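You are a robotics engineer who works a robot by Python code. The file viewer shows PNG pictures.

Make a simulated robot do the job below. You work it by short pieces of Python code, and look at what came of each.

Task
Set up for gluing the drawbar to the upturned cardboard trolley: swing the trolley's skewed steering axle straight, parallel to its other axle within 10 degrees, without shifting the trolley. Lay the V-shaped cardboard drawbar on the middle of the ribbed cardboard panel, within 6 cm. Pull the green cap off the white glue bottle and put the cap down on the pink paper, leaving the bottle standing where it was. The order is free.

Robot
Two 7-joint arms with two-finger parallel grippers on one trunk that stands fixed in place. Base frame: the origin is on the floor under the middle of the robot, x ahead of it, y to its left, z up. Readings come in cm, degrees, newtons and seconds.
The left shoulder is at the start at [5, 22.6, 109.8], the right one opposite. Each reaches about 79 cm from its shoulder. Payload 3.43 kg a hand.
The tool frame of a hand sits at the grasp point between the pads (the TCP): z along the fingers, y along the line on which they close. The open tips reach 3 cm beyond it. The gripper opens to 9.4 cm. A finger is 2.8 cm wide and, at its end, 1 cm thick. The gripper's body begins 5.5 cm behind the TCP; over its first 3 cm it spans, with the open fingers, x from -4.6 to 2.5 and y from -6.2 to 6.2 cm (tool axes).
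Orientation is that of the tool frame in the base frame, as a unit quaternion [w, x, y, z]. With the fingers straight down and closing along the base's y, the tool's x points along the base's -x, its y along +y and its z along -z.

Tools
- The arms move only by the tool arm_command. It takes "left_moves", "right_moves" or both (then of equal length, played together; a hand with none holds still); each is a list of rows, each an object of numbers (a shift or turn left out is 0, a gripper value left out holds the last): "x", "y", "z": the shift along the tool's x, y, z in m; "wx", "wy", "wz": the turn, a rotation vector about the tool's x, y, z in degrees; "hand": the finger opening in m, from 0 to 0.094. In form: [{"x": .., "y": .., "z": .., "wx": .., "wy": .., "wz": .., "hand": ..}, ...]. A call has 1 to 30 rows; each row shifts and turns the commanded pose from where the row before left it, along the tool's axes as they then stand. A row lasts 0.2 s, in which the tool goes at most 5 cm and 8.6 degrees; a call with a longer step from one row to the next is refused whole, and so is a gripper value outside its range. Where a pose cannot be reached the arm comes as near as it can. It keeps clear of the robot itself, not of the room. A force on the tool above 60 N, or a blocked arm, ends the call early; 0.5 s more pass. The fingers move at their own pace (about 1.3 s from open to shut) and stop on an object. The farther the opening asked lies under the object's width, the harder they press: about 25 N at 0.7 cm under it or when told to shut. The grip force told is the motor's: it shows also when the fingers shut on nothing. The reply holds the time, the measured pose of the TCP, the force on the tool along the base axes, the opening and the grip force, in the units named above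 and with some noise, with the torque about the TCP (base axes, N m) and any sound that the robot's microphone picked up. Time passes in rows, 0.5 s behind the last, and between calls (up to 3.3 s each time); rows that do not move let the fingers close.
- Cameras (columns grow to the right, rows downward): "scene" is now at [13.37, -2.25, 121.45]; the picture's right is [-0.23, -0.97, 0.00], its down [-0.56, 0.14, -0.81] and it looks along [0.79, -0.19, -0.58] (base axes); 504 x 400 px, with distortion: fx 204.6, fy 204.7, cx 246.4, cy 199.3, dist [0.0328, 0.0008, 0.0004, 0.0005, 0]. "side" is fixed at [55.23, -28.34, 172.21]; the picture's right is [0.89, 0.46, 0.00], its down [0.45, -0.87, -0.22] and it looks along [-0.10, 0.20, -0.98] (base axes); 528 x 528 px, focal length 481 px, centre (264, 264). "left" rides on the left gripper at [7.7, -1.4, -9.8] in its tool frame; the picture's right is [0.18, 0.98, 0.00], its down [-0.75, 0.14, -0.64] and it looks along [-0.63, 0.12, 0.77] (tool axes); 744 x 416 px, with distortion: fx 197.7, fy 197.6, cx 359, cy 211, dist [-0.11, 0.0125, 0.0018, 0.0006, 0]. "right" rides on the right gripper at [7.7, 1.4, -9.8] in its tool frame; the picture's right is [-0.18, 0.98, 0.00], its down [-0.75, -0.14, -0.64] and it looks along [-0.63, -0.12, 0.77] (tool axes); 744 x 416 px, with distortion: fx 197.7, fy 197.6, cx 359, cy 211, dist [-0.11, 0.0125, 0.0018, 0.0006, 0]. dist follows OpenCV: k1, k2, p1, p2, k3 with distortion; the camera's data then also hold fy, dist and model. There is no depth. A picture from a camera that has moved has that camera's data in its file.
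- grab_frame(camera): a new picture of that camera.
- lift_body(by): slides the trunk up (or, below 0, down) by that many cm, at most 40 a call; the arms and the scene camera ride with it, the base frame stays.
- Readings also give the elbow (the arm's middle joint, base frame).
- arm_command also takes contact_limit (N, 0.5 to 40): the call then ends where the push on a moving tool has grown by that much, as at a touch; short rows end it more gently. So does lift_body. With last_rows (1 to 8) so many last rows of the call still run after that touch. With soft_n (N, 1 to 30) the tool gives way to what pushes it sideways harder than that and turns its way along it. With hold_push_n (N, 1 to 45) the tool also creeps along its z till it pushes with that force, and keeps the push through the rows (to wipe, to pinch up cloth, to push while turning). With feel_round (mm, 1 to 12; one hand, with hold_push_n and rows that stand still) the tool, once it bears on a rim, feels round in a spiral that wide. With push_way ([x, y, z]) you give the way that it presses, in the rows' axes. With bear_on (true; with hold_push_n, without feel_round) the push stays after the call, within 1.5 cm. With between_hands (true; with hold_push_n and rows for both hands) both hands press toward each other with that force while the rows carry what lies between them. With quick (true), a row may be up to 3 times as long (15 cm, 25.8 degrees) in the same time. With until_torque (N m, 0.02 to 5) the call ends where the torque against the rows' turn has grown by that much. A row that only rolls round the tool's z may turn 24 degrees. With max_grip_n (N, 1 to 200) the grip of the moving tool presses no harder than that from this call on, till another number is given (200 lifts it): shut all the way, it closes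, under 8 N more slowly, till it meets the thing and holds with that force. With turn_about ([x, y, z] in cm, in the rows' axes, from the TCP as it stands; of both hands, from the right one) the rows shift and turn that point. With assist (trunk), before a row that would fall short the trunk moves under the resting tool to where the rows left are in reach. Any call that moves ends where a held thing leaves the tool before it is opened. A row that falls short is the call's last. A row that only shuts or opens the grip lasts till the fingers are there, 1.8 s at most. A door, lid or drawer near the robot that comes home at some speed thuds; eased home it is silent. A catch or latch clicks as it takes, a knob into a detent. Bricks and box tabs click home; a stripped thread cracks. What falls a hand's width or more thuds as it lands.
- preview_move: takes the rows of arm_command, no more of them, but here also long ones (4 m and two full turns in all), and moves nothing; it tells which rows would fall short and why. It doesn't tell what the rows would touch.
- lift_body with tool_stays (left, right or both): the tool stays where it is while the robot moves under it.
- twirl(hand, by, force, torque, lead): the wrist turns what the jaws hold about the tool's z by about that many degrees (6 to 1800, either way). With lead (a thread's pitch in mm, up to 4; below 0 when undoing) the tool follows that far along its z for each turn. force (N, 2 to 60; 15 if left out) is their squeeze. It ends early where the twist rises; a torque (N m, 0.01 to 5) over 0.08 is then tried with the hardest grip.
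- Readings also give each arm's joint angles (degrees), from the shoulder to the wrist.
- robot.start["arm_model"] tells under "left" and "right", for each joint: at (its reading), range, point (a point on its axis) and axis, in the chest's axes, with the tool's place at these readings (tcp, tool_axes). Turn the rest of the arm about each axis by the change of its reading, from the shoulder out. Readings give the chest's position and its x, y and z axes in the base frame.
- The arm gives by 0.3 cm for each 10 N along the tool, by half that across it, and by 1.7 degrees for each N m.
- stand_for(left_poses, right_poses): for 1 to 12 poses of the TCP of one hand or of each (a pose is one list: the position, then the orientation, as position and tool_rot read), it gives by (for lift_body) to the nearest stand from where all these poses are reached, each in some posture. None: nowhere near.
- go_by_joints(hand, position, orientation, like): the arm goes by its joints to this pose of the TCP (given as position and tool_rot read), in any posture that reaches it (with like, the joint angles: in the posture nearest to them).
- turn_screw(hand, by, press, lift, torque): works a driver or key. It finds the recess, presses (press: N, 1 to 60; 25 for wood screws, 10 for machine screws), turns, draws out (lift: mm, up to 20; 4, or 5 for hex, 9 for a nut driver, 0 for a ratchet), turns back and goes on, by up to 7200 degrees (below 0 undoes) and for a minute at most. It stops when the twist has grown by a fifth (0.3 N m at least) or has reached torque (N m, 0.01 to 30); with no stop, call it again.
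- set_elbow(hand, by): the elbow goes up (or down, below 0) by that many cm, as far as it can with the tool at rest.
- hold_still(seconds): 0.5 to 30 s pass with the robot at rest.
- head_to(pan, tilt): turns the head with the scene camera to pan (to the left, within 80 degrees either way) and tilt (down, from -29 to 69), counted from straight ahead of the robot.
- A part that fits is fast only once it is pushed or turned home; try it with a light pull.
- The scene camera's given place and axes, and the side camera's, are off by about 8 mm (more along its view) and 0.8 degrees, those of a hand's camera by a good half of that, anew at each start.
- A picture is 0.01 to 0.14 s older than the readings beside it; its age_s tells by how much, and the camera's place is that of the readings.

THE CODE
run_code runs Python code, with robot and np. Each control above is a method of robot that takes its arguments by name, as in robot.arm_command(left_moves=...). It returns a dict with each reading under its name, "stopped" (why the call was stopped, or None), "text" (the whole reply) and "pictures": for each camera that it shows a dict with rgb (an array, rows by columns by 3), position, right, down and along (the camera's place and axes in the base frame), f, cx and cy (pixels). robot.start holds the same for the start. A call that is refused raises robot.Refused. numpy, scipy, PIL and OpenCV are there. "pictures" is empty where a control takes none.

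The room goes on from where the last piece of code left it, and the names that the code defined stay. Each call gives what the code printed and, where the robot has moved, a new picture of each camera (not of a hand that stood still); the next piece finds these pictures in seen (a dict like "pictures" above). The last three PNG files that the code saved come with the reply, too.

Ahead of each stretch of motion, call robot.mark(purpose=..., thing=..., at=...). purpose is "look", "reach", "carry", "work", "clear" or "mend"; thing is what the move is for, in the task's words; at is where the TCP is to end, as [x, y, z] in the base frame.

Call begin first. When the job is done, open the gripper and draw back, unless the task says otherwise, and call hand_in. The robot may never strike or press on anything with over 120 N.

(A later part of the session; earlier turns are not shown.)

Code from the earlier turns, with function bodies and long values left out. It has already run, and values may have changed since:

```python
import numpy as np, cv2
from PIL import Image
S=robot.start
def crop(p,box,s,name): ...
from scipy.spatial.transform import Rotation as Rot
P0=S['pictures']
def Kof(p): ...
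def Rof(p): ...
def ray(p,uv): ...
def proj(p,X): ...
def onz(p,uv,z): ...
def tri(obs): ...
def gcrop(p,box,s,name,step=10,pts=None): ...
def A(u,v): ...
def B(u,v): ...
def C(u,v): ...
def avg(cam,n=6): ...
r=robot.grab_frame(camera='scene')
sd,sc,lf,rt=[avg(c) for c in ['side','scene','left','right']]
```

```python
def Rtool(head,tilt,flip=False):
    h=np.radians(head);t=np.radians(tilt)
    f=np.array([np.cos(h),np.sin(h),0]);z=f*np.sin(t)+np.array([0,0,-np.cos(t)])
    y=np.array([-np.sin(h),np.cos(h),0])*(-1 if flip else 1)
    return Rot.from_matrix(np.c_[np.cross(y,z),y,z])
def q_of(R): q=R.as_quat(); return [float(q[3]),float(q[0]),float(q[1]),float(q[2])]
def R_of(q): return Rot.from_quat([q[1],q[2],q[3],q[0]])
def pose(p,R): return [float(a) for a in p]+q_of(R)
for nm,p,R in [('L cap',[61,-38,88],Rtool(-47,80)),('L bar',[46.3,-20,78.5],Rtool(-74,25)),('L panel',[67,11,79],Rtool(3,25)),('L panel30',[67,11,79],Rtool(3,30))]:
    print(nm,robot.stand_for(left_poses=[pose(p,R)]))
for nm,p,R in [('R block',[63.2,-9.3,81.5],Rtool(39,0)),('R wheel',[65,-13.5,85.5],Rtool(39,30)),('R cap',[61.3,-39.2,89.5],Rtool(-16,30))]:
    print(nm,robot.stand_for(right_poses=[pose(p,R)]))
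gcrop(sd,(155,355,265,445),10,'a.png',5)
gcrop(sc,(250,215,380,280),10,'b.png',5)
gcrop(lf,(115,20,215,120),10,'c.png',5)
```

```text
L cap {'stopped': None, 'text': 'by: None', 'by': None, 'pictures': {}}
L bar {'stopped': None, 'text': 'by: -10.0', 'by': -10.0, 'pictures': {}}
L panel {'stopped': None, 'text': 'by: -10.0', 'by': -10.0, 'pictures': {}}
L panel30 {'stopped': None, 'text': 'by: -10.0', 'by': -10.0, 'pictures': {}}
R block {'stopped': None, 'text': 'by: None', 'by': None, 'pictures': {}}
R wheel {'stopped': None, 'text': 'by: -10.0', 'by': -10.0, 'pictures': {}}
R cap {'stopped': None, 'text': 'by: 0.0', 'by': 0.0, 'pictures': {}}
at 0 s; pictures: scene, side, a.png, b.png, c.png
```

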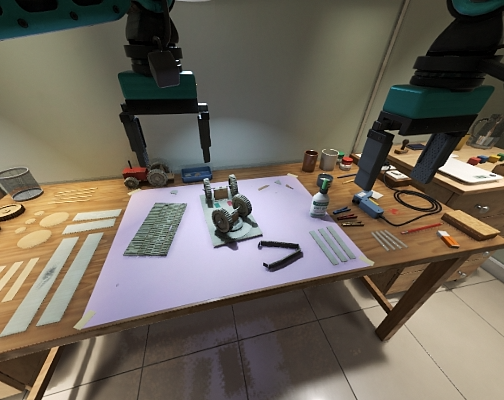

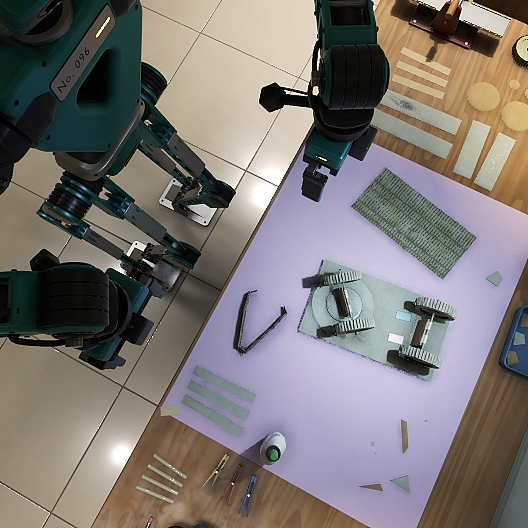

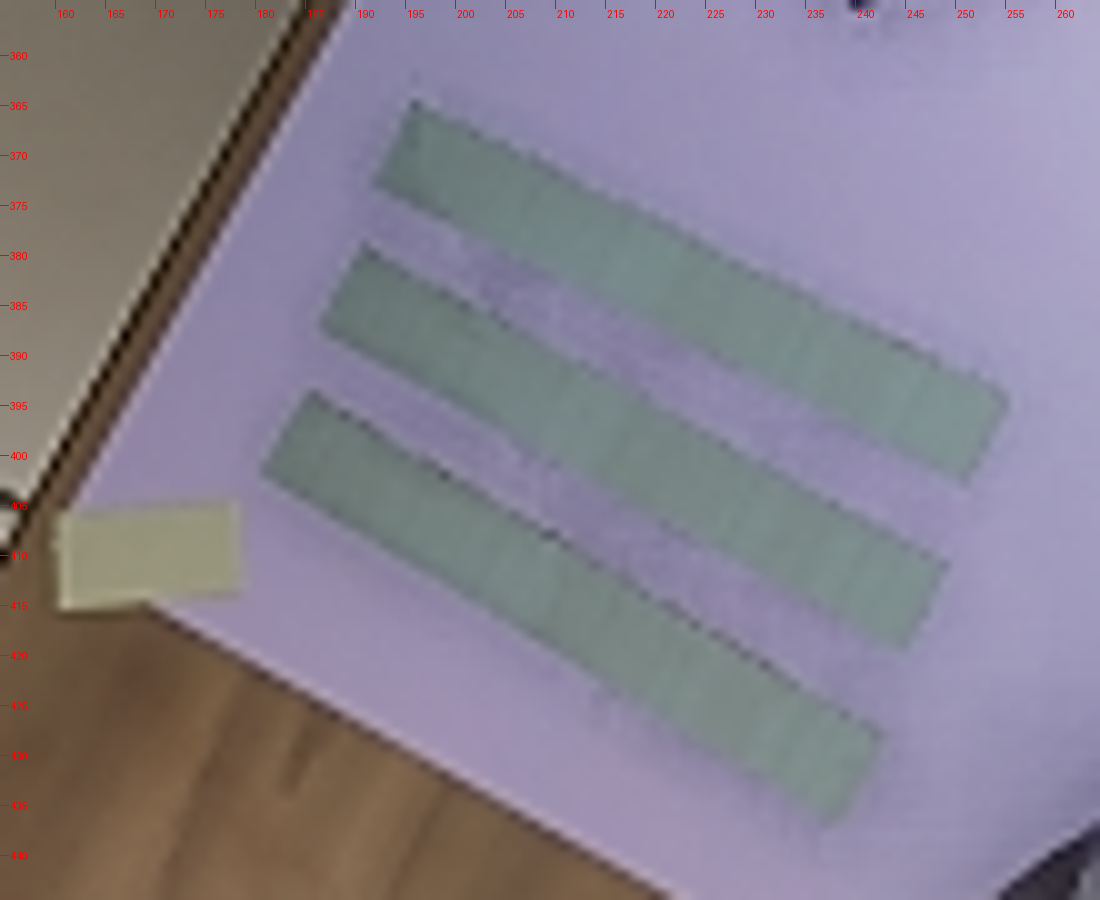

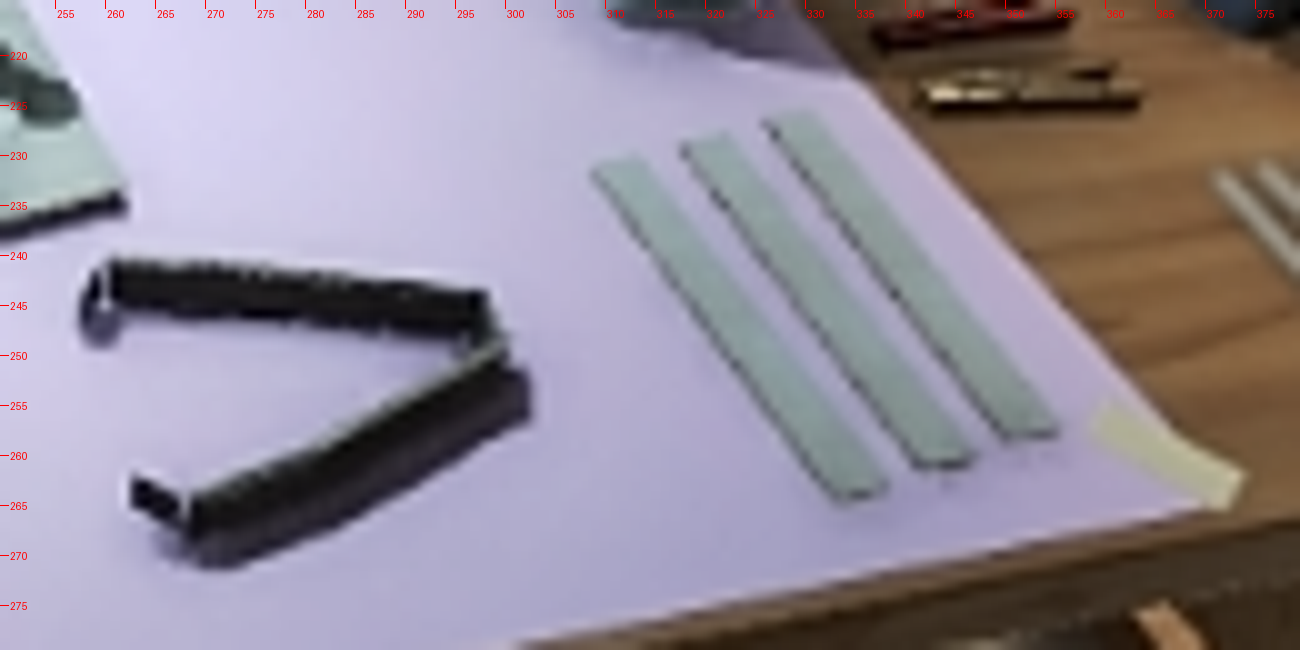

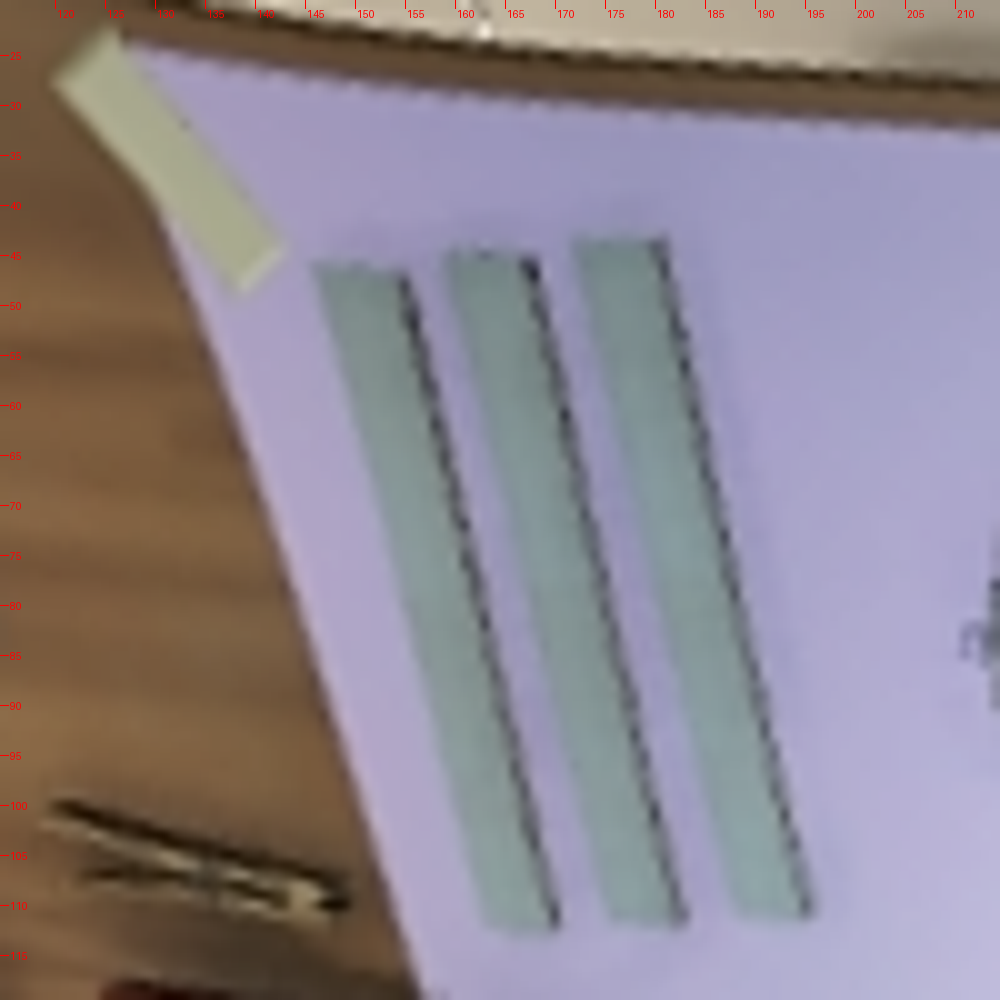

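```python
from scipy.optimize import least_squares
def Rr(u,v): return (300+u/4.5-.5,100+v/4.5-.5)
cams={'sd':sd,'sc':sc,'lf':lf,'rt':rt}
LM={
's1nl':dict(sd=(196,364.3),sc=(333,264),lf=(180.5,43.2),rt=Rr(228,143)),
's1nr':dict(sd=(191.3,372.7),sc=(338.3,263),lf=(171.5,43.3),rt=Rr(194,149)),
's1fl':dict(sd=(255.5,394.3),sc=(308.5,231),lf=(195,111.3),rt=Rr(287,369)),
's1fr':dict(sd=(251.2,403.2),sc=(313.6,230),lf=(187.7,111.2),rt=Rr(253,377)),
's3nl':dict(sd=(185.7,393.2),sc=(350,258.2),lf=(154.7,46.5),rt=Rr(120,186)),
's3nr':dict(sd=(180.3,401.5),sc=(355.3,257.3),lf=(145.5,45.3),rt=Rr(85,187)),
's3fl':dict(sd=(243,428),sc=(326,226.3),lf=(169.7,112.8),rt=Rr(175,403)),
's3fr':dict(sd=(237.7,437.3),sc=(331,225.5),lf=(163,112.5),rt=Rr(143,407)),
'pNL':dict(sd=(384.7,166.3),sc=B(66,524),lf=C(1297,528),rt=Rr(1208,277)),
'pNR':dict(sd=(350.3,205.8),sc=B(283,526),lf=C(1126,447),rt=Rr(1050,256)),
'pFR':dict(sd=(442.2,279),sc=B(385,267),lf=C(961,743)),
'pFL':dict(sd=(476.3,236.7),sc=B(225,265),lf=C(1101,795),rt=Rr(1005,570)),
'tape':dict(sd=(178.3,404.5),sc=(358.3,257),lf=(143.3,44.3)),
'teal':dict(sd=A(917,430),sc=(216.7,204.7),lf=C(808,682)),
'tri':dict(sd=(402,483.5),sc=B(840,161),lf=C(443,750)),
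'captop':dict(sd=(273.8,456.3),sc=(326,179.3),lf=(130,166.7)),
'axL':dict(sd=(339.5,269),sc=(218.3,221.5),lf=C(815,510)),
'barNa':dict(sd=(238.3,345.7),sc=(299.5,249),lf=(215.5,78.8)),
'barNe':dict(sd=(249,292.5),sc=(268,264.5),lf=(265.5,67.3)),
'barFa':dict(sd=(246,351.5),sc=(297.5,243.5),lf=(216,89.8)),
'barFe':dict(sd=(285.7,313),sc=(260.3,240.3),lf=(265,113)),
}
def adj(p,d):
    q=dict(p);R=Rot.from_rotvec(np.radians(d[3:]))
    q['position']=np.array(p['position'])+d[:3]
    for k in('right','down','along'): q[k]=R.apply(np.array(p[k],float))
    return q
names=list(LM);cn=list(cams)
X0=np.array([tri([(cams[c],uv) for c,uv in LM[n].items()])[0] for n in names])
sig={'sd':(.6,.5),'sc':(.5,.5),'lf':(.28,.28),'rt':(.28,.28)}
def res(x):
    D=x[:24].reshape(4,6);X=x[24:].reshape(-1,3);r=[]
    cc={c:adj(cams[c],D[i]) for i,c in enumerate(cn)}
    for i,c in enumerate(cn): r+=list(D[i,:3]/sig[c][0])+list(D[i,3:]/sig[c][1])
    for n,Xi in zip(names,X):
        for c,uv in LM[n].items(): r+=list((proj(cc[c],Xi)[0]-uv)/.5)
    zs=X[:8,2];zp=X[8:12,2]
    r+=list((zs-zs.mean())/.03)+list((zp-zp.mean())/.03)+[(zp.mean()-zs.mean()-.15)/.15,(X[14,2]-zs.mean())/.1,(X[12,2]-zs.mean()+.15)/.1]
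    return np.array(r)
sol=least_squares(res,np.r_[np.zeros(24),X0.ravel()],loss='soft_l1')
D=sol.x[:24].reshape(4,6);X=sol.x[24:].reshape(-1,3)
print(D,np.sqrt(np.mean(sol.fun**2)))
for n,a,b in zip(names,X0,X): print(n,a,b)
DD=dict(zip(cn,D)); L3=dict(zip(names,X))
sdA,scA,lfA,rtA=[adj(cams[c],DD[c]) for c in cn]
```

```text
[[-0.33 -0.44 -0.1   0.05 -0.01 -0.03]
 [-0.24  0.24 -0.36 -0.66  0.19  0.22]
 [-0.15  0.07 -0.05 -0.16  0.14  0.09]
 [ 0.83 -0.06  0.2   0.21 -0.4  -0.3 ]] 0.6246880539772727
s1nl [ 42.1  -33.52  74.08] [ 42.15 -33.58  74.35]
s1nr [ 42.12 -35.29  74.08] [ 42.18 -35.38  74.35]
s1fl [ 55.33 -33.12  74.06] [ 55.31 -33.21  74.35]
s1fr [ 55.44 -35.04  74.01] [ 55.4  -35.1   74.36]
s3nl [ 43.01 -39.34  74.  ] [ 43.05 -39.36  74.35]
s3nr [ 42.87 -41.12  74.02] [ 42.92 -41.17  74.35]
s3fl [ 56.19 -39.89  74.05] [ 56.15 -39.94  74.36]
s3fr [ 56.19 -41.82  73.96] [ 56.13 -41.84  74.35]
pNL [58.04 22.56 74.54] [58.04 22.35 74.52]
pNR [55.31 10.97 74.35] [55.27 10.71 74.52]
pFR [78.94  5.17 75.25] [78.89  5.11 74.52]
pFL [81.77 16.92 74.63] [81.8  16.74 74.52]
tape [ 43.07 -41.61  74.36] [ 42.85 -41.89  74.2 ]
teal [74.71 -5.71 75.83] [74.62 -5.84 75.22]
tri [ 87.72 -34.61  74.32] [ 87.5  -34.82  74.3 ]
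captop [ 62.58 -39.68  88.76] [ 62.45 -39.87  88.56]
axL [59.07 -4.71 81.62] [58.86 -4.84 81.49]
barNa [ 48.25 -26.15  75.82] [ 48.02 -26.43  75.45]
barNe [ 45.22 -15.76  76.02] [ 44.96 -16.01  75.57]
barFa [ 50.22 -26.42  75.89] [ 50.03 -26.69  75.5 ]
barFe [ 53.64 -16.14  76.31] [ 53.42 -16.37  75.86]
at 0 s; pictures: none, as the robot has not moved
```

```python
from scipy.interpolate import PchipInterpolator, CubicSpline
from scipy.spatial.transform import RotationSpline, Slerp
state=dict(S)
def cur(h): return np.array(state[h+'_position'],float),R_of(state[h+'_tool_rot'])
def torows(p0,R0,seq):
    rows=[]
    for p,R,g in seq:
        d=R0.inv().apply(np.array(p)-p0)/100; w=np.degrees((R0.inv()*R).as_rotvec())
        row=dict(x=float(d[0]),y=float(d[1]),z=float(d[2]),wx=float(w[0]),wy=float(w[1]),wz=float(w[2]))
        if g is not None: row['hand']=float(g)/100
        rows.append(row);p0=np.array(p,float);R0=R
    return rows
def path(h,wps,v=3.5,w=7.0,n=None,g=None,start=None,ramp=.22):
    p0,R0=start if start is not None else cur(h)
    Ps=np.array([p0]+[a for a,b in wps],float);Rs=Rot.concatenate([R0]+[b for a,b in wps])
    seg=np.maximum(np.linalg.norm(np.diff(Ps,axis=0),axis=1)/v,np.degrees((Rs[:-1].inv()*Rs[1:]).magnitude())/w)+1e-6
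    t=np.r_[0,np.cumsum(seg)]
    fp=PchipInterpolator(t,Ps);fr=Slerp(t,Rs)
    tt=np.linspace(0,t[-1],400);pp=fp(tt);rr=fr(tt)
    c=np.r_[0,np.cumsum(np.maximum(np.linalg.norm(np.diff(pp,axis=0),axis=1)/v,np.degrees((rr[:-1].inv()*rr[1:]).magnitude())/w)+1e-9)]
    if n is None: n=max(2,int(np.ceil(c[-1]/(1-ramp))))
    u=(np.arange(n)+.5)/n; sp=np.minimum(1,np.minimum(u,1-u)/ramp); s=np.cumsum(sp)/sp.sum()
    ts=np.clip(np.interp(s*c[-1],c,tt),0,t[-1])
    return torows(p0,R0,[(fp(a),fr(a),g) for a in ts])
def go(**k):
    r=robot.arm_command(**k); state.update({a:b for a,b in r.items() if a!='pictures'}); print(r['text']); return r
def prev(h,wps,start=None):
    p0,R0=start if start is not None else cur(h)
    r=robot.preview_move(**{h+'_moves':torows(p0,R0,[(p,R,None) for p,R in wps])}); print(r['text'])
for fl in (False,True):
  for tl in (25,35):
    print('flip',fl,'tilt',tl)
    W=[([46,-7,98],Rtool(-37,tl/2) if not fl else Rtool(53,0)),([45,-16,86],Rtool(-74,tl,fl)),([46,-20,78],Rtool(-74,tl,fl)),([48,-15,90],Rtool(-60,tl,fl)),([64,9,88],Rtool(0,tl,fl)),([66.5,11,78.5],Rtool(3,tl,fl))]
    prev('left',W)
for tl in (30,40):
    prev('right',[([58,-19,97],Rtool(39,tl)),([65,-13.5,85.5],Rtool(39,tl)),([62.5,-14,85.5],Rtool(7,tl))])
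```

```text
flip False tilt 25
left hand would fall short: row 2, 3 (row 2: joint 7 at its end (1 is at the shoulder); short by 0.4 cm and 1.0 degrees; another posture of the arm reaches the last pose; with assist the robot looks for a place from which the rows are in reach)
flip False tilt 35
left hand would fall short: row 3 (row 3: joint 7 at its end (1 is at the shoulder); short by 3.0 cm and 0.0 degrees; another posture of the arm reaches the last pose; with assist the robot looks for a place from which the rows are in reach)
flip True tilt 25
every row is in reach
flip True tilt 35
every row is in reach
right hand would fall short: row 2, 3 (row 2: joint 1, 2 at its end (1 is at the shoulder); short by 9.4 cm and 0.0 degrees; another posture of the arm reaches the last pose; with assist the robot looks for a place from which the rows are in reach)
right hand would fall short: row 2, 3 (row 2: joint 1, 2 at its end (1 is at the shoulder); short by 7.3 cm and 0.0 degrees; another posture of the arm reaches the last pose; with assist the robot looks for a place from which the rows are in reach)
at 0 s; pictures: scene, side
```

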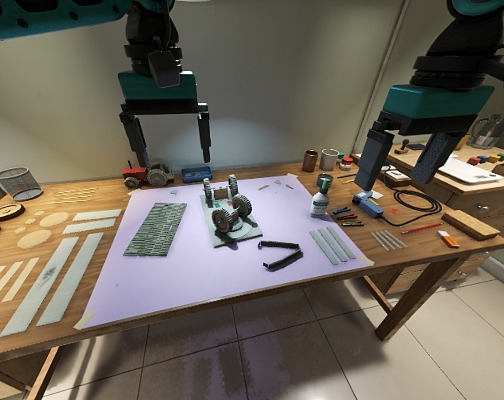

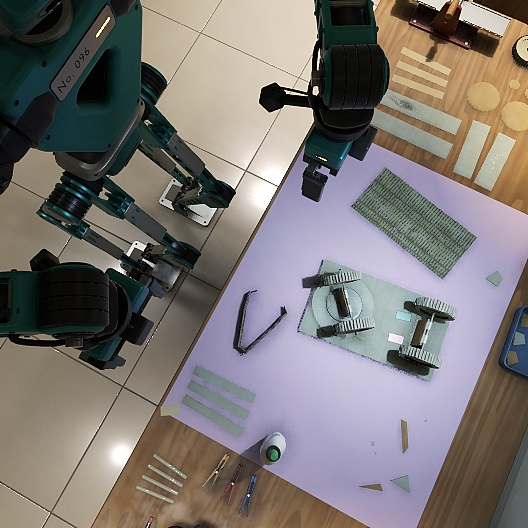

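```python
AM=S['arm_model']
def fk(h,q,chest=None,full=False):
    m=AM[h];R=np.eye(3);t=np.zeros(3);pts=[]
    for a0,qi,pt,ax in zip(m['at'],q,m['point'],m['axis']):
        pt=np.array(pt);ax=np.array(ax)/np.linalg.norm(ax)
        pts.append(R@pt+t)
        Ri=Rot.from_rotvec(ax*np.radians(qi-a0)).as_matrix()
        t=t+R@(pt-Ri@pt);R=R@Ri
    c=np.array(state['chest position'] if chest is None else chest)
    p=R@np.array(m['tcp'])+t+c;Rt=Rot.from_matrix(R@np.array(m['tool_axes']).T)
    return (p,Rt,np.array(pts)+c) if full else (p,Rt)
def ik(h,p,R,q0,chest=None,wq=.002):
    lo,hi=np.array(AM[h]['range']).T;q0=np.clip(q0,lo+1.1,hi-1.1)
    def f(q):
        a,b=fk(h,q,chest);return np.r_[a-p,np.degrees((R.inv()*b).as_rotvec())*.5,(q-q0)*wq]
    s=least_squares(f,q0,bounds=(lo+1,hi-1));return s.x,np.linalg.norm(s.fun[:6])
rng=np.random.default_rng(0)
def iks(h,p,R,n=30,chest=None):
    lo,hi=np.array(AM[h]['range']).T;out=[]
    for i in range(n):
        q,e=ik(h,np.array(p,float),R,lo+(hi-lo)*rng.random(7),chest)
        if e<.2: out.append(q)
    return out
qr=np.array(S['right_joint angles'])
for nm,p,R in [('wheel',[65,-13.5,85.5],Rtool(39,30)),('cap',[61.3,-39.5,89.5],Rtool(-10,35))]:
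    print(nm)
    for q in sorted(iks('right',p,R,40),key=lambda q:np.abs(q-qr).sum())[:14]:
        print(q.round(0),fk('right',q,full=True)[2][3])
for tl in (25,35,50):
    prev('right',[([52,-37,100],Rtool(-10,tl)),([61.3,-39.5,89.5],Rtool(-10,tl))])
```

```text
wheel
[ 58.  16. -38.  62.  49. -77. -15.] [ 30.86 -29.93  95.39]
[ 54.   9. -23.  62.  37. -83. -21.] [ 30.37 -26.69  93.36]
[ 60.  19. -45.  62.  55. -74. -12.] [ 31.11 -31.17  96.57]
[ 63.  22. -53.  62.  61. -70. -10.] [ 31.39 -32.32  97.99]
[ 51.   0.  -7.  62.  21. -87. -30.] [ 29.95 -22.39  92.24]
[ 76.  27. -79.  62.  80. -58.  -5.] [ 32.33 -34.54 103.45]
[ 84.  27. -96.  62.  92. -51.  -5.] [ 32.84 -34.67 106.84]
[107. -22. 146.  62.  83.  47.  99.] [ 32.94 -12.21 116.32]
[107. -22. 146.  62.  83.  47.  99.] [ 32.94 -12.22 116.33]
[107. -22. 146.  62.  83.  47.  99.] [ 32.94 -12.22 116.33]
[107. -22. 146.  62.  83.  47.  99.] [ 32.94 -12.22 116.33]
[107. -22. 146.  62.  83.  47.  99.] [ 32.94 -12.22 116.33]
[107. -22. 146.  62. -97. -47. -81.] [ 32.94 -12.21 116.32]
[107. -22. 146.  62. -97. -47. -81.] [ 32.94 -12.21 116.33]
cap
[-55. 146.  13.  81. 109. -19.  44.] [ 27.04 -39.18 122.74]
[-55. 146.  13.  81. 109. -19.  44.] [ 27.04 -39.18 122.74]
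[-55. 146.  13.  81. 109. -19.  44.] [ 27.04 -39.18 122.74]
[-59. 137.  27.  81.  93. -29.  48.] [ 25.63 -42.58 119.95]
[-63. 133.  36.  81.  87. -34.  48.] [ 24.9  -44.15 117.98]
[ 43.  33. -12.  81.  28. -85.  13.] [ 24.01 -38.83  92.36]
[ 43.  32. -10.  81.  27. -85.  12.] [ 24.15 -38.3   92.03]
[ 43.  31.  -8.  81.  26. -86.  11.] [ 24.29 -37.78  91.73]
[ 42.  24.   0.  81.  18. -89.   4.] [ 25.15 -34.77  90.43]
[ 42.  22.   2.  81.  16. -89.   3.] [ 25.34 -34.13  90.24]
[ 42.  20.   5.  81.  13. -90.   0.] [ 25.69 -33.01  89.97]
[ 76.  57. -78.  81.  62. -60.  38.] [ 22.68 -47.09 105.89]
[ 45.   8.  19.  81.  -1. -91. -12.] [ 27.48 -27.54  89.78]
[ 49.  -1.  31.  81. -13. -90. -22.] [ 29.12 -22.98  91.13]
every row is in reach
every row is in reach
every row is in reach
at 0 s; pictures: scene, side
```

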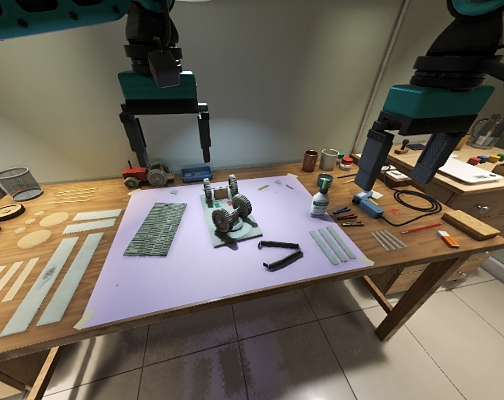

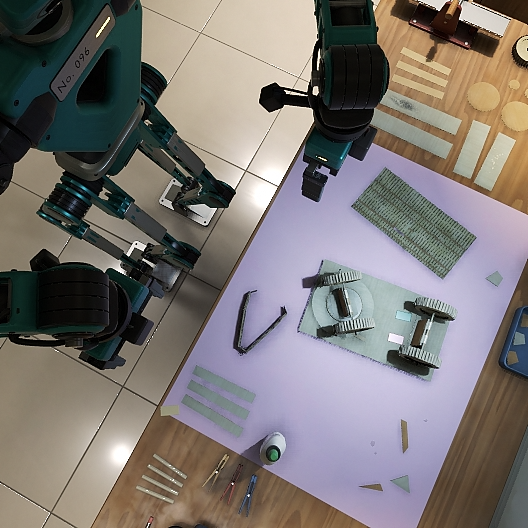

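```python
def toolpts(h,P):
    p,R=cur(h);return p+R.apply(np.array(P,float))
tips=[[sx*1.4,sy*4.7,z] for sx in(-1,1) for sy in(-1,1) for z in (3,0)]
gcrop(scA,(340,100,480,210),8,'a.png',10,proj(scA,toolpts('right',tips)))
gcrop(lfA,(190,130,510,310),4,'b.png',20,proj(lfA,toolpts('left',tips)))
gcrop(rtA,(190,130,510,310),4,'c.png',20,proj(rtA,toolpts('right',tips)))
for uv in [(238.3,345.7),(244,309),(249,292.5)]: print(onz(sdA,uv,75.6))
```

```text
[ 48.01 -26.47  75.6 ]
[ 45.59 -19.49  75.6 ]
[ 44.91 -16.05  75.6 ]
at 0 s; pictures: a.png, b.png, c.png
```

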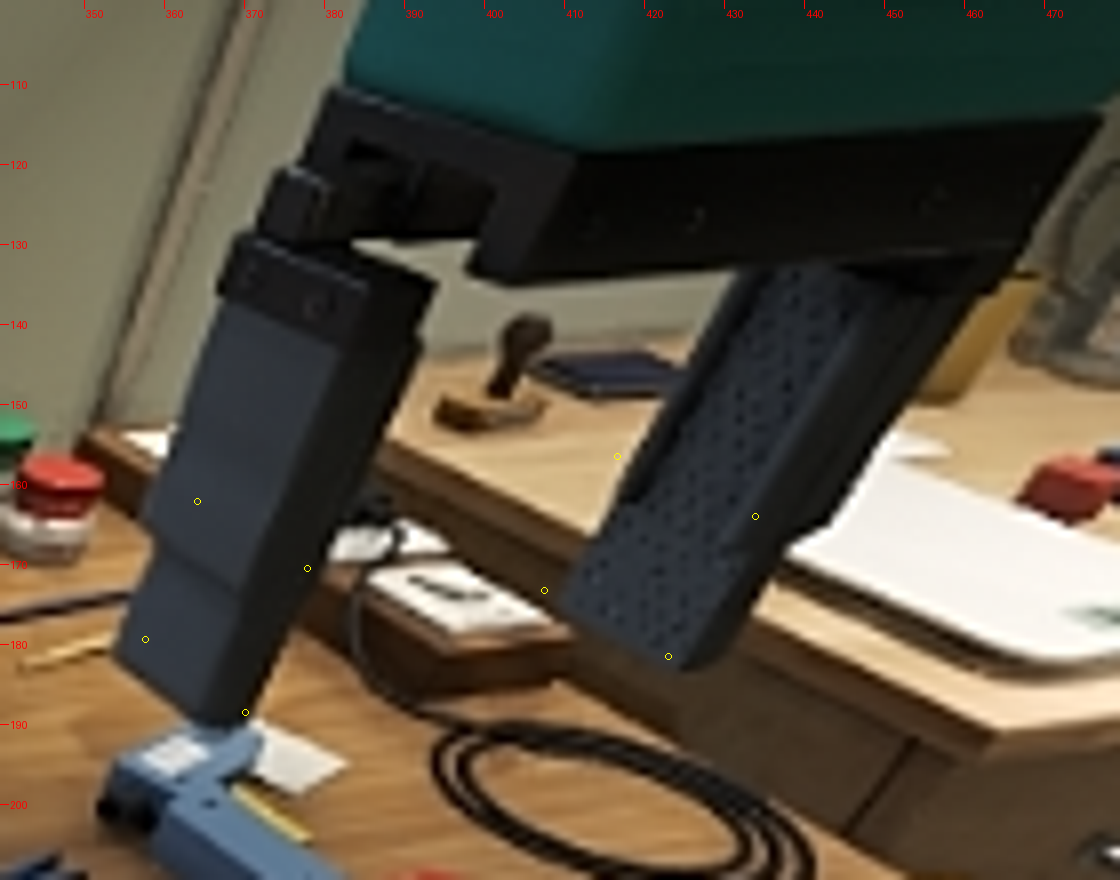

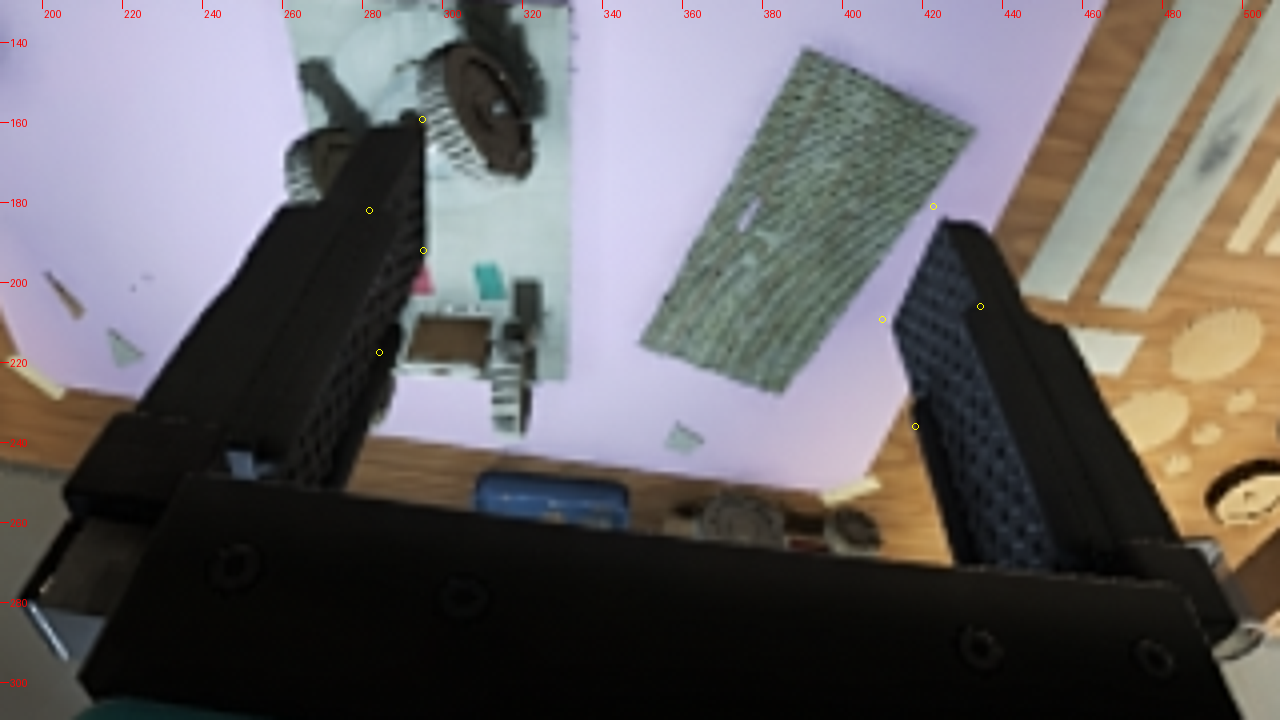

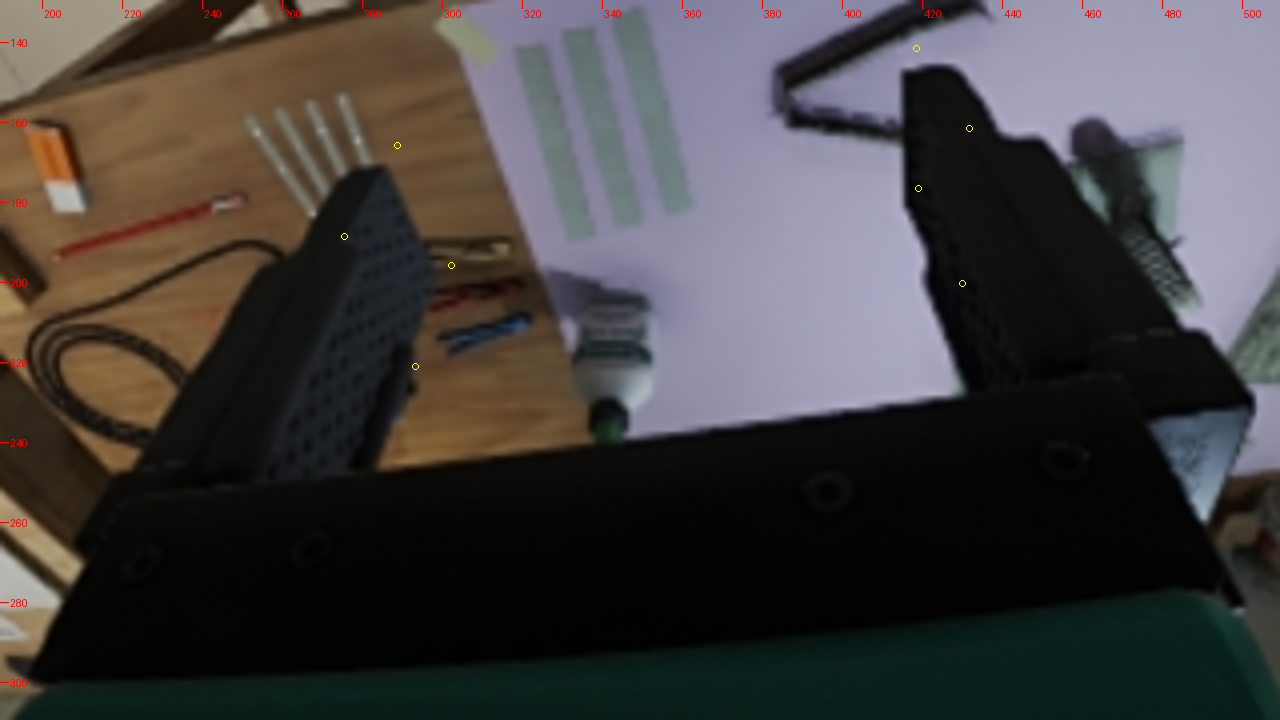

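```python
Rb=Rtool(-71,25,True); Gb=np.array([46.3,-21.4,77.8])
pre=Gb-8*Rb.apply([0,0,1])
rows=path('left',[(pre,Rb)],g=3.6)
print(len(rows),robot.preview_move(left_moves=rows)['text'])
robot.mark(purpose='reach',thing='V-shaped cardboard drawbar',at=[float(a) for a in Gb])
r=go(left_moves=rows)
```

```text
21 every row is in reach
t: 4.7
left_position: [45.19, -18.23, 84.8]
left_tool_rot: [0.126, 0.796, -0.565, 0.178]
left_wrist_force: [-0.1, 0.0, -0.3]
left_wrist_torque: [0.02, -0.03, 0.02]
left_grip_width: 3.62
left_finger_force: 0.1
left_joint angles: [88.9, -6.6, -103.7, 72.3, -91.4, 51.9, 10.0]
left_elbow: [34.81, 17.27, 108.67]
right_position: [35.72, -30.95, 107.61]
right_tool_rot: [-0.001, 0.0, 1.0, 0.0]
right_wrist_force: [0.5, -0.6, 0.4]
right_wrist_torque: [-0.03, 0.0, 0.0]
right_grip_width: 9.42
right_finger_force: 0.0
right_joint angles: [-9.6, 130.0, 22.3, 113.7, 129.7, -82.3, 32.4]
right_elbow: [10.52, -45.27, 128.97]
left joints allow a turn about the tool's z of: [180.0, -160.0]
trunk travel left (down, up): [-12.5, 14.2]
chest position: [0.06, -0.0, 109.78]
chest axes: [[1.0, 0.0, 0.0], [0.0, 1.0, 0.0], [0.0, 0.0, 1.0]]
head pan, tilt: [-13.5, 35.5]
at 5 s; pictures: scene, left, side
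```

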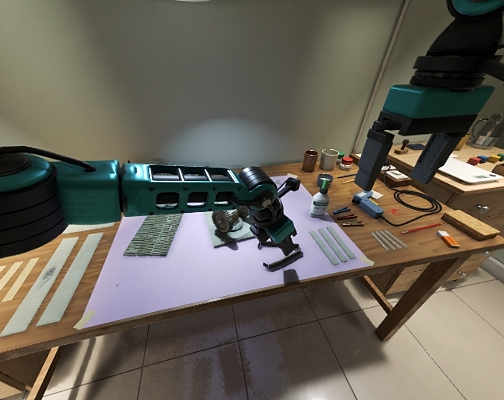

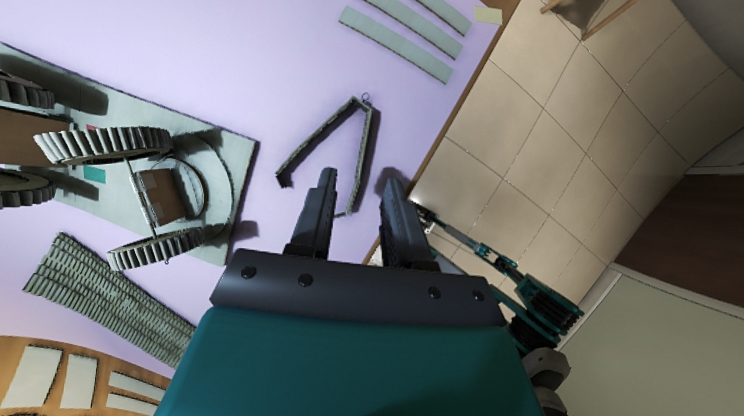

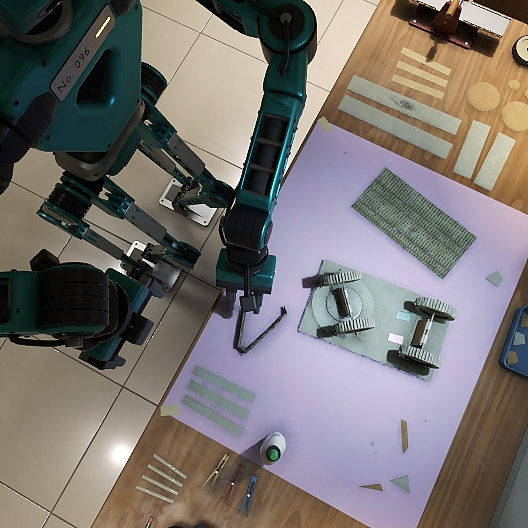

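```python
lf2=avg('left'); st2=dict(state)
gcrop(lf2,(265,80,425,230),7,'a.png',10,proj(lf2,[L3[k] for k in('barNa','barNe','barFa','barFe')]))
gcrop(lf2,(330,0,510,100),7,'b.png',10,proj(lf2,[L3[k] for k in names[:8]+['tape']]))
gcrop(lf2,(10,100,270,320),5,'c.png',10)
```

```text
at 5 s; pictures: a.png, b.png, c.png
```

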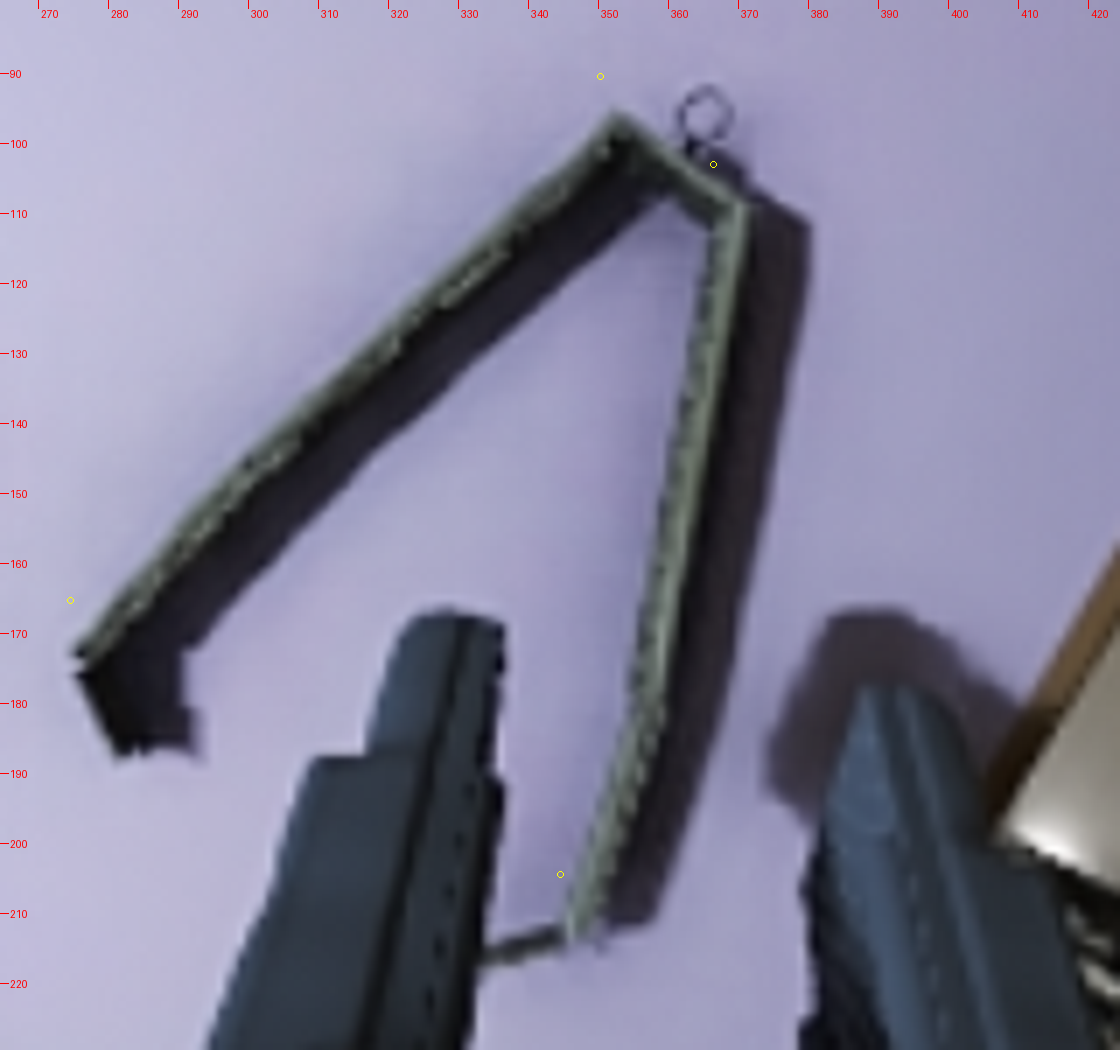

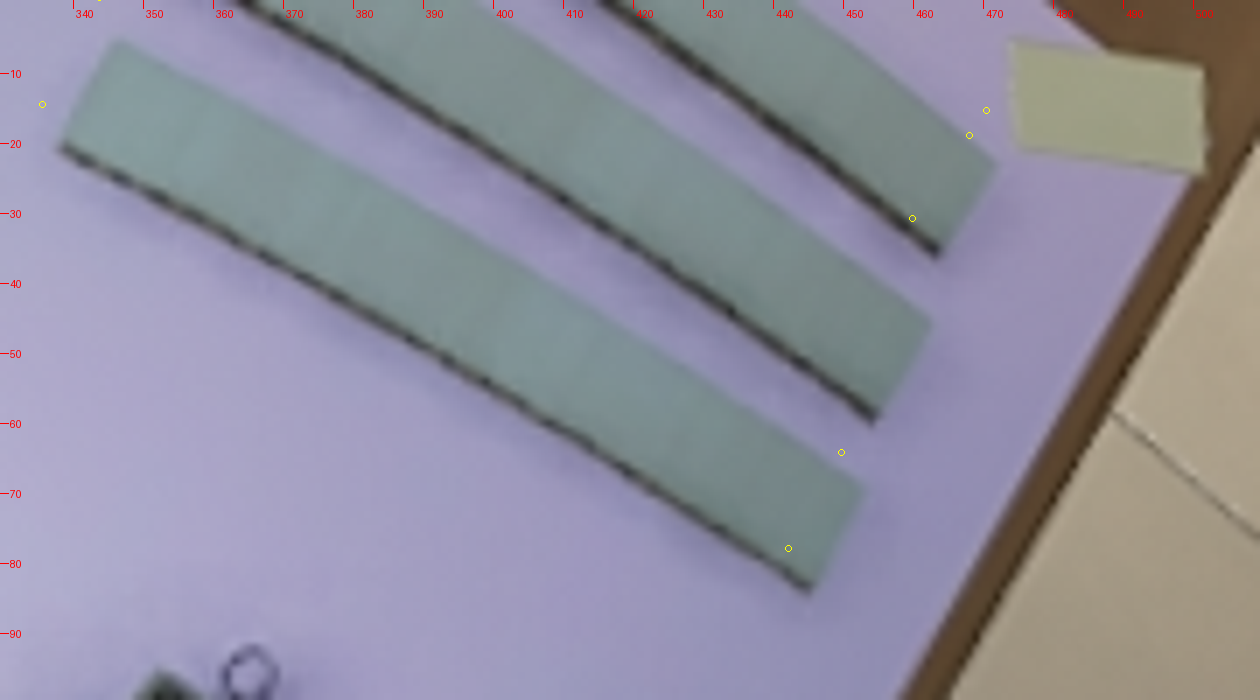

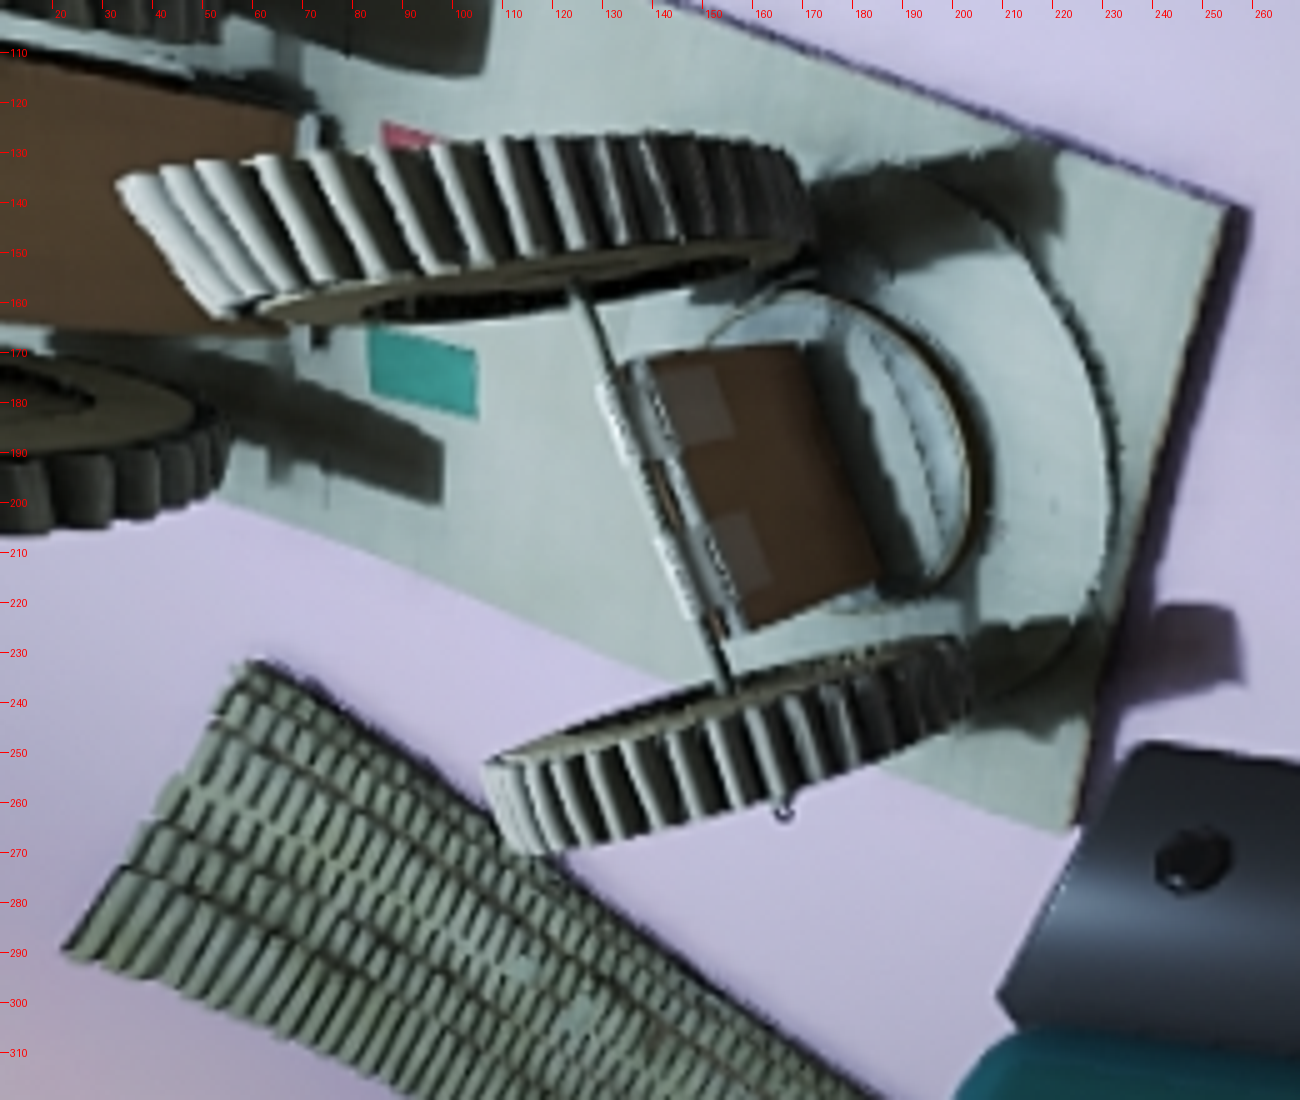

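```python
views={'sd':('side',sd),'sc':('scene',sc),'lf':('left',lf),'rt':('right',rt),'lf2':('left',lf2)}
for k,uv in dict(s1nl=(445,83.5),s1nr=(453,69),s1fl=(338,20),s1fr=(346,5),s3nl=(463.5,35.5),s3nr=(472,23),tape=(475,20.3),
   pFR=(58.5,231.5),pFL=(22.5,290),teal=(93.5,173.3),axL=(166.3,262),barNa=(369,109.5),barNe=(346.8,212.5),barFa=(352.7,97.3),barFe=(276.7,173.3)).items(): LM[k]['lf2']=uv
LM['bNL']=dict(sd=(323.5,258.7),sc=(213,246),lf=C(890,403),lf2=(223.7,266))
LM['bNR']=dict(sd=(298.3,330.3),sc=(261.3,233.3),lf=C(607,393),lf2=(255,140.5))
LM['axRin']=dict(sc=(239.3,205.7),lf2=(123.8,156.3))
LM['axLin']=dict(sd=(342.7,282.3),lf2=(154.8,237.5))
# finger tip corners: (view, hand state, sx, sy, uv)
TIP=[('lf','left',S,1,-1,(294.3,160.5)),('lf','left',S,1,1,(425.5,184)),('lf','left',S,-1,1,(412.8,209.5)),
     ('lf2','left',st2,1,-1,(336.3,169)),('lf2','left',st2,1,1,(387.5,178)),
     ('rt','right',S,1,-1,(285.5,171)),('rt','right',S,1,1,(415.3,147)),('rt','right',S,-1,-1,(298.3,197)),('rt','right',S,-1,1,(415.5,180)),
     ('sc','right',S,-1,1,(409.5,176)),('sc','right',S,1,1,(423,183))]
TIP=TIP[:-2]+[('sc','right',S,-1,-1,(409.5,176)),('sc','right',S,1,-1,(423,183))]
def adjc(p,d):
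    q=dict(p);M=Rof(p).T
    R=Rot.from_rotvec(M@np.radians(d[3:]))
    q['position']=np.array(p['position'])+M@d[:3]
    for k in('right','down','along'): q[k]=R.apply(np.array(p[k],float))
    return q
CN=['side','scene','left','right']
SG={'side':([.45,.45,.9],.5),'scene':([.45,.45,.8],.5),'left':([.25,.25,.45],.28),'right':([.25,.25,.45],.28)}
def BA():
    global CD,L3
    names=list(LM);vn=list(views)
    X0=np.array([tri([(views[c][1],uv) for c,uv in LM[n].items()])[0] for n in names]);nv=len(vn)
    def res(x):
        D=x[:24].reshape(4,6);E=x[24:24+6*nv].reshape(nv,6);w,L=x[24+6*nv:26+6*nv];X=x[26+6*nv:].reshape(-1,3);r=[]
        cc={c:adjc(views[c][1],D[CN.index(views[c][0])]+E[i]) for i,c in enumerate(vn)}
        for i,c in enumerate(CN): r+=list(D[i,:3]/SG[c][0])+list(D[i,3:]/SG[c][1])
        r+=list((E/[.04,.04,.04,.08,.08,.08]).ravel())+[(w-1.25)/.15,(L-3)/.1]
        for c in vn:
            idx=[i for i,n in enumerate(names) if c in LM[n]]
            if idx: r+=list(((proj(cc[c],X[idx])-np.array([LM[names[i]][c] for i in idx]))/.6).ravel())
        for c,h,s,sx,sy,uv in TIP:
            P=np.array(s[h+'_position'])+R_of(s[h+'_tool_rot']).apply([sx*w,sy*s[h+'_grip_width']/2,L])
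            r+=list((proj(cc[c],P)[0]-uv)/1.0)
        zs=X[:8,2];zp=X[8:12,2]
        r+=list((zs-zs.mean())/.03)+list((zp-zp.mean())/.03)+[(zp.mean()-zs.mean()-.15)/.15,(X[14,2]-zs.mean())/.1,(X[12,2]-zs.mean()+.15)/.1]
        return np.array(r)
    s=least_squares(res,np.r_[np.zeros(24+6*nv),1.25,3,X0.ravel()],loss='soft_l1')
    CD=dict(zip(CN,s.x[:24].reshape(4,6)));L3=dict(zip(names,s.x[26+6*nv:].reshape(-1,3)))
    print(CD,s.x[24+6*nv:26+6*nv],np.sqrt(np.mean(s.fun**2)),np.abs(s.fun).max())
    for n in names: print(n,L3[n])
BA()
l2=adjc(lf2,CD['left'])
zt=L3['barNa'][2]
for uv in [(369,109.5),(362,148),(357,181)]: print(onz(l2,uv,zt))
```

```text
{'side': array([-0.36,  0.02,  0.96,  0.05, -0.18, -0.01]), 'scene': array([-0.13,  0.12,  0.25, -0.25,  0.23, -0.77]), 'left': array([ 0.  , -0.26,  0.01,  0.38, -0.16, -0.1 ]), 'right': array([ 0.36,  0.43,  0.35, -0.66,  0.04,  0.31])} [1.26 2.98] 0.6599632480300361 4.082413730703536
s1nl [ 41.99 -33.25  75.  ]
s1nr [ 42.02 -35.05  75.01]
s1fl [ 54.89 -32.85  75.01]
s1fr [ 54.98 -34.68  75.  ]
s3nl [ 42.86 -38.96  75.01]
s3nr [ 42.73 -40.78  75.01]
s3fl [ 55.74 -39.49  75.01]
s3fr [ 55.72 -41.37  75.01]
pNL [57.54 21.77 75.18]
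pNR [54.82 10.35 75.18]
pFR [78.05  4.83 75.18]
pFL [80.89 16.29 75.18]
tape [ 42.6  -41.44  74.87]
teal [73.89 -5.92 75.8 ]
tri [ 86.56 -34.41  74.96]
captop [ 61.99 -39.4   88.96]
axL [58.28 -4.84 81.19]
barNa [ 47.74 -26.2   76.08]
barNe [ 44.71 -15.89  76.28]
barFa [ 49.71 -26.42  76.12]
barFe [ 52.99 -16.26  76.51]
bNL [54.84 -2.59 75.42]
bNR [ 56.84 -18.    75.08]
axRin [ 64.78 -12.43  80.99]
axLin [60.07 -6.52 80.86]
[ 47.71 -26.14  76.08]
[ 46.48 -22.5   76.08]
[ 45.3  -19.29  76.08]
at 5 s; pictures: none, as the robot has not moved
```

```python
Gb=np.array([46.15,-21.6,78.35])
r=go(left_moves=path('left',[(Gb,Rb)],v=1.6,g=2.6))
r=go(left_moves=[dict(hand=0.0)],max_grip_n=10)
```

```text
t: 6.4
left_position: [46.17, -21.66, 78.45]
left_tool_rot: [0.126, 0.794, -0.568, 0.178]
left_wrist_force: [-0.2, -0.1, 0.4]
left_wrist_torque: [-0.03, 0.02, -0.02]
left_grip_width: 2.63
left_finger_force: 0.0
left_joint angles: [79.5, -16.2, -105.9, 54.5, -91.6, 48.5, 1.3]
left_elbow: [33.06, 12.06, 104.04]
right_position: [35.72, -30.95, 107.6]
right_tool_rot: [-0.001, 0.0, 1.0, 0.0]
right_wrist_force: [-0.8, -0.5, 0.1]
right_wrist_torque: [0.04, -0.01, 0.03]
right_grip_width: 9.42
right_finger_force: 0.0
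right_joint angles: [-9.6, 130.0, 22.3, 113.7, 129.7, -82.3, 32.4]
right_elbow: [10.52, -45.27, 128.97]
left joints allow a turn about the tool's z of: [170.0, -170.0]
trunk travel left (down, up): [-12.5, 14.2]
chest position: [0.06, -0.0, 109.78]
chest axes: [[1.0, 0.0, 0.0], [0.0, 1.0, 0.0], [0.0, 0.0, 1.0]]
head pan, tilt: [-13.5, 35.5]
t: 8.0
left_position: [46.16, -21.65, 78.44]
left_tool_rot: [0.129, 0.794, -0.569, 0.174]
left_wrist_force: [0.2, -1.1, 0.2]
left_mean force: [-0.15, 0.16, -0.16]
left_wrist_torque: [0.05, 0.0, -0.01]
left_grip_width: 0.29
left_finger_force: 23.0
left_joint angles: [79.4, -16.3, -105.6, 54.1, -91.2, 48.9, 0.9]
left_elbow: [33.01, 12.2, 103.6]
right_position: [35.72, -30.95, 107.6]
right_tool_rot: [-0.001, 0.0, 1.0, 0.0]
right_wrist_force: [0.5, 0.9, -0.6]
right_mean force: [0.14, 0.05, 0.01]
right_wrist_torque: [0.01, 0.04, 0.02]
right_grip_width: 9.42
right_finger_force: 0.1
right_joint angles: [-9.6, 130.0, 22.3, 113.7, 129.7, -82.3, 32.4]
right_elbow: [10.52, -45.27, 128.97]
left joints allow a turn about the tool's z of: [170.0, -170.0]
trunk travel left (down, up): [-12.5, 14.2]
chest position: [0.06, -0.0, 109.78]
chest axes: [[1.0, 0.0, 0.0], [0.0, 1.0, 0.0], [0.0, 0.0, 1.0]]
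head pan, tilt: [-13.5, 35.5]
at 8 s; pictures: scene, left, side
```

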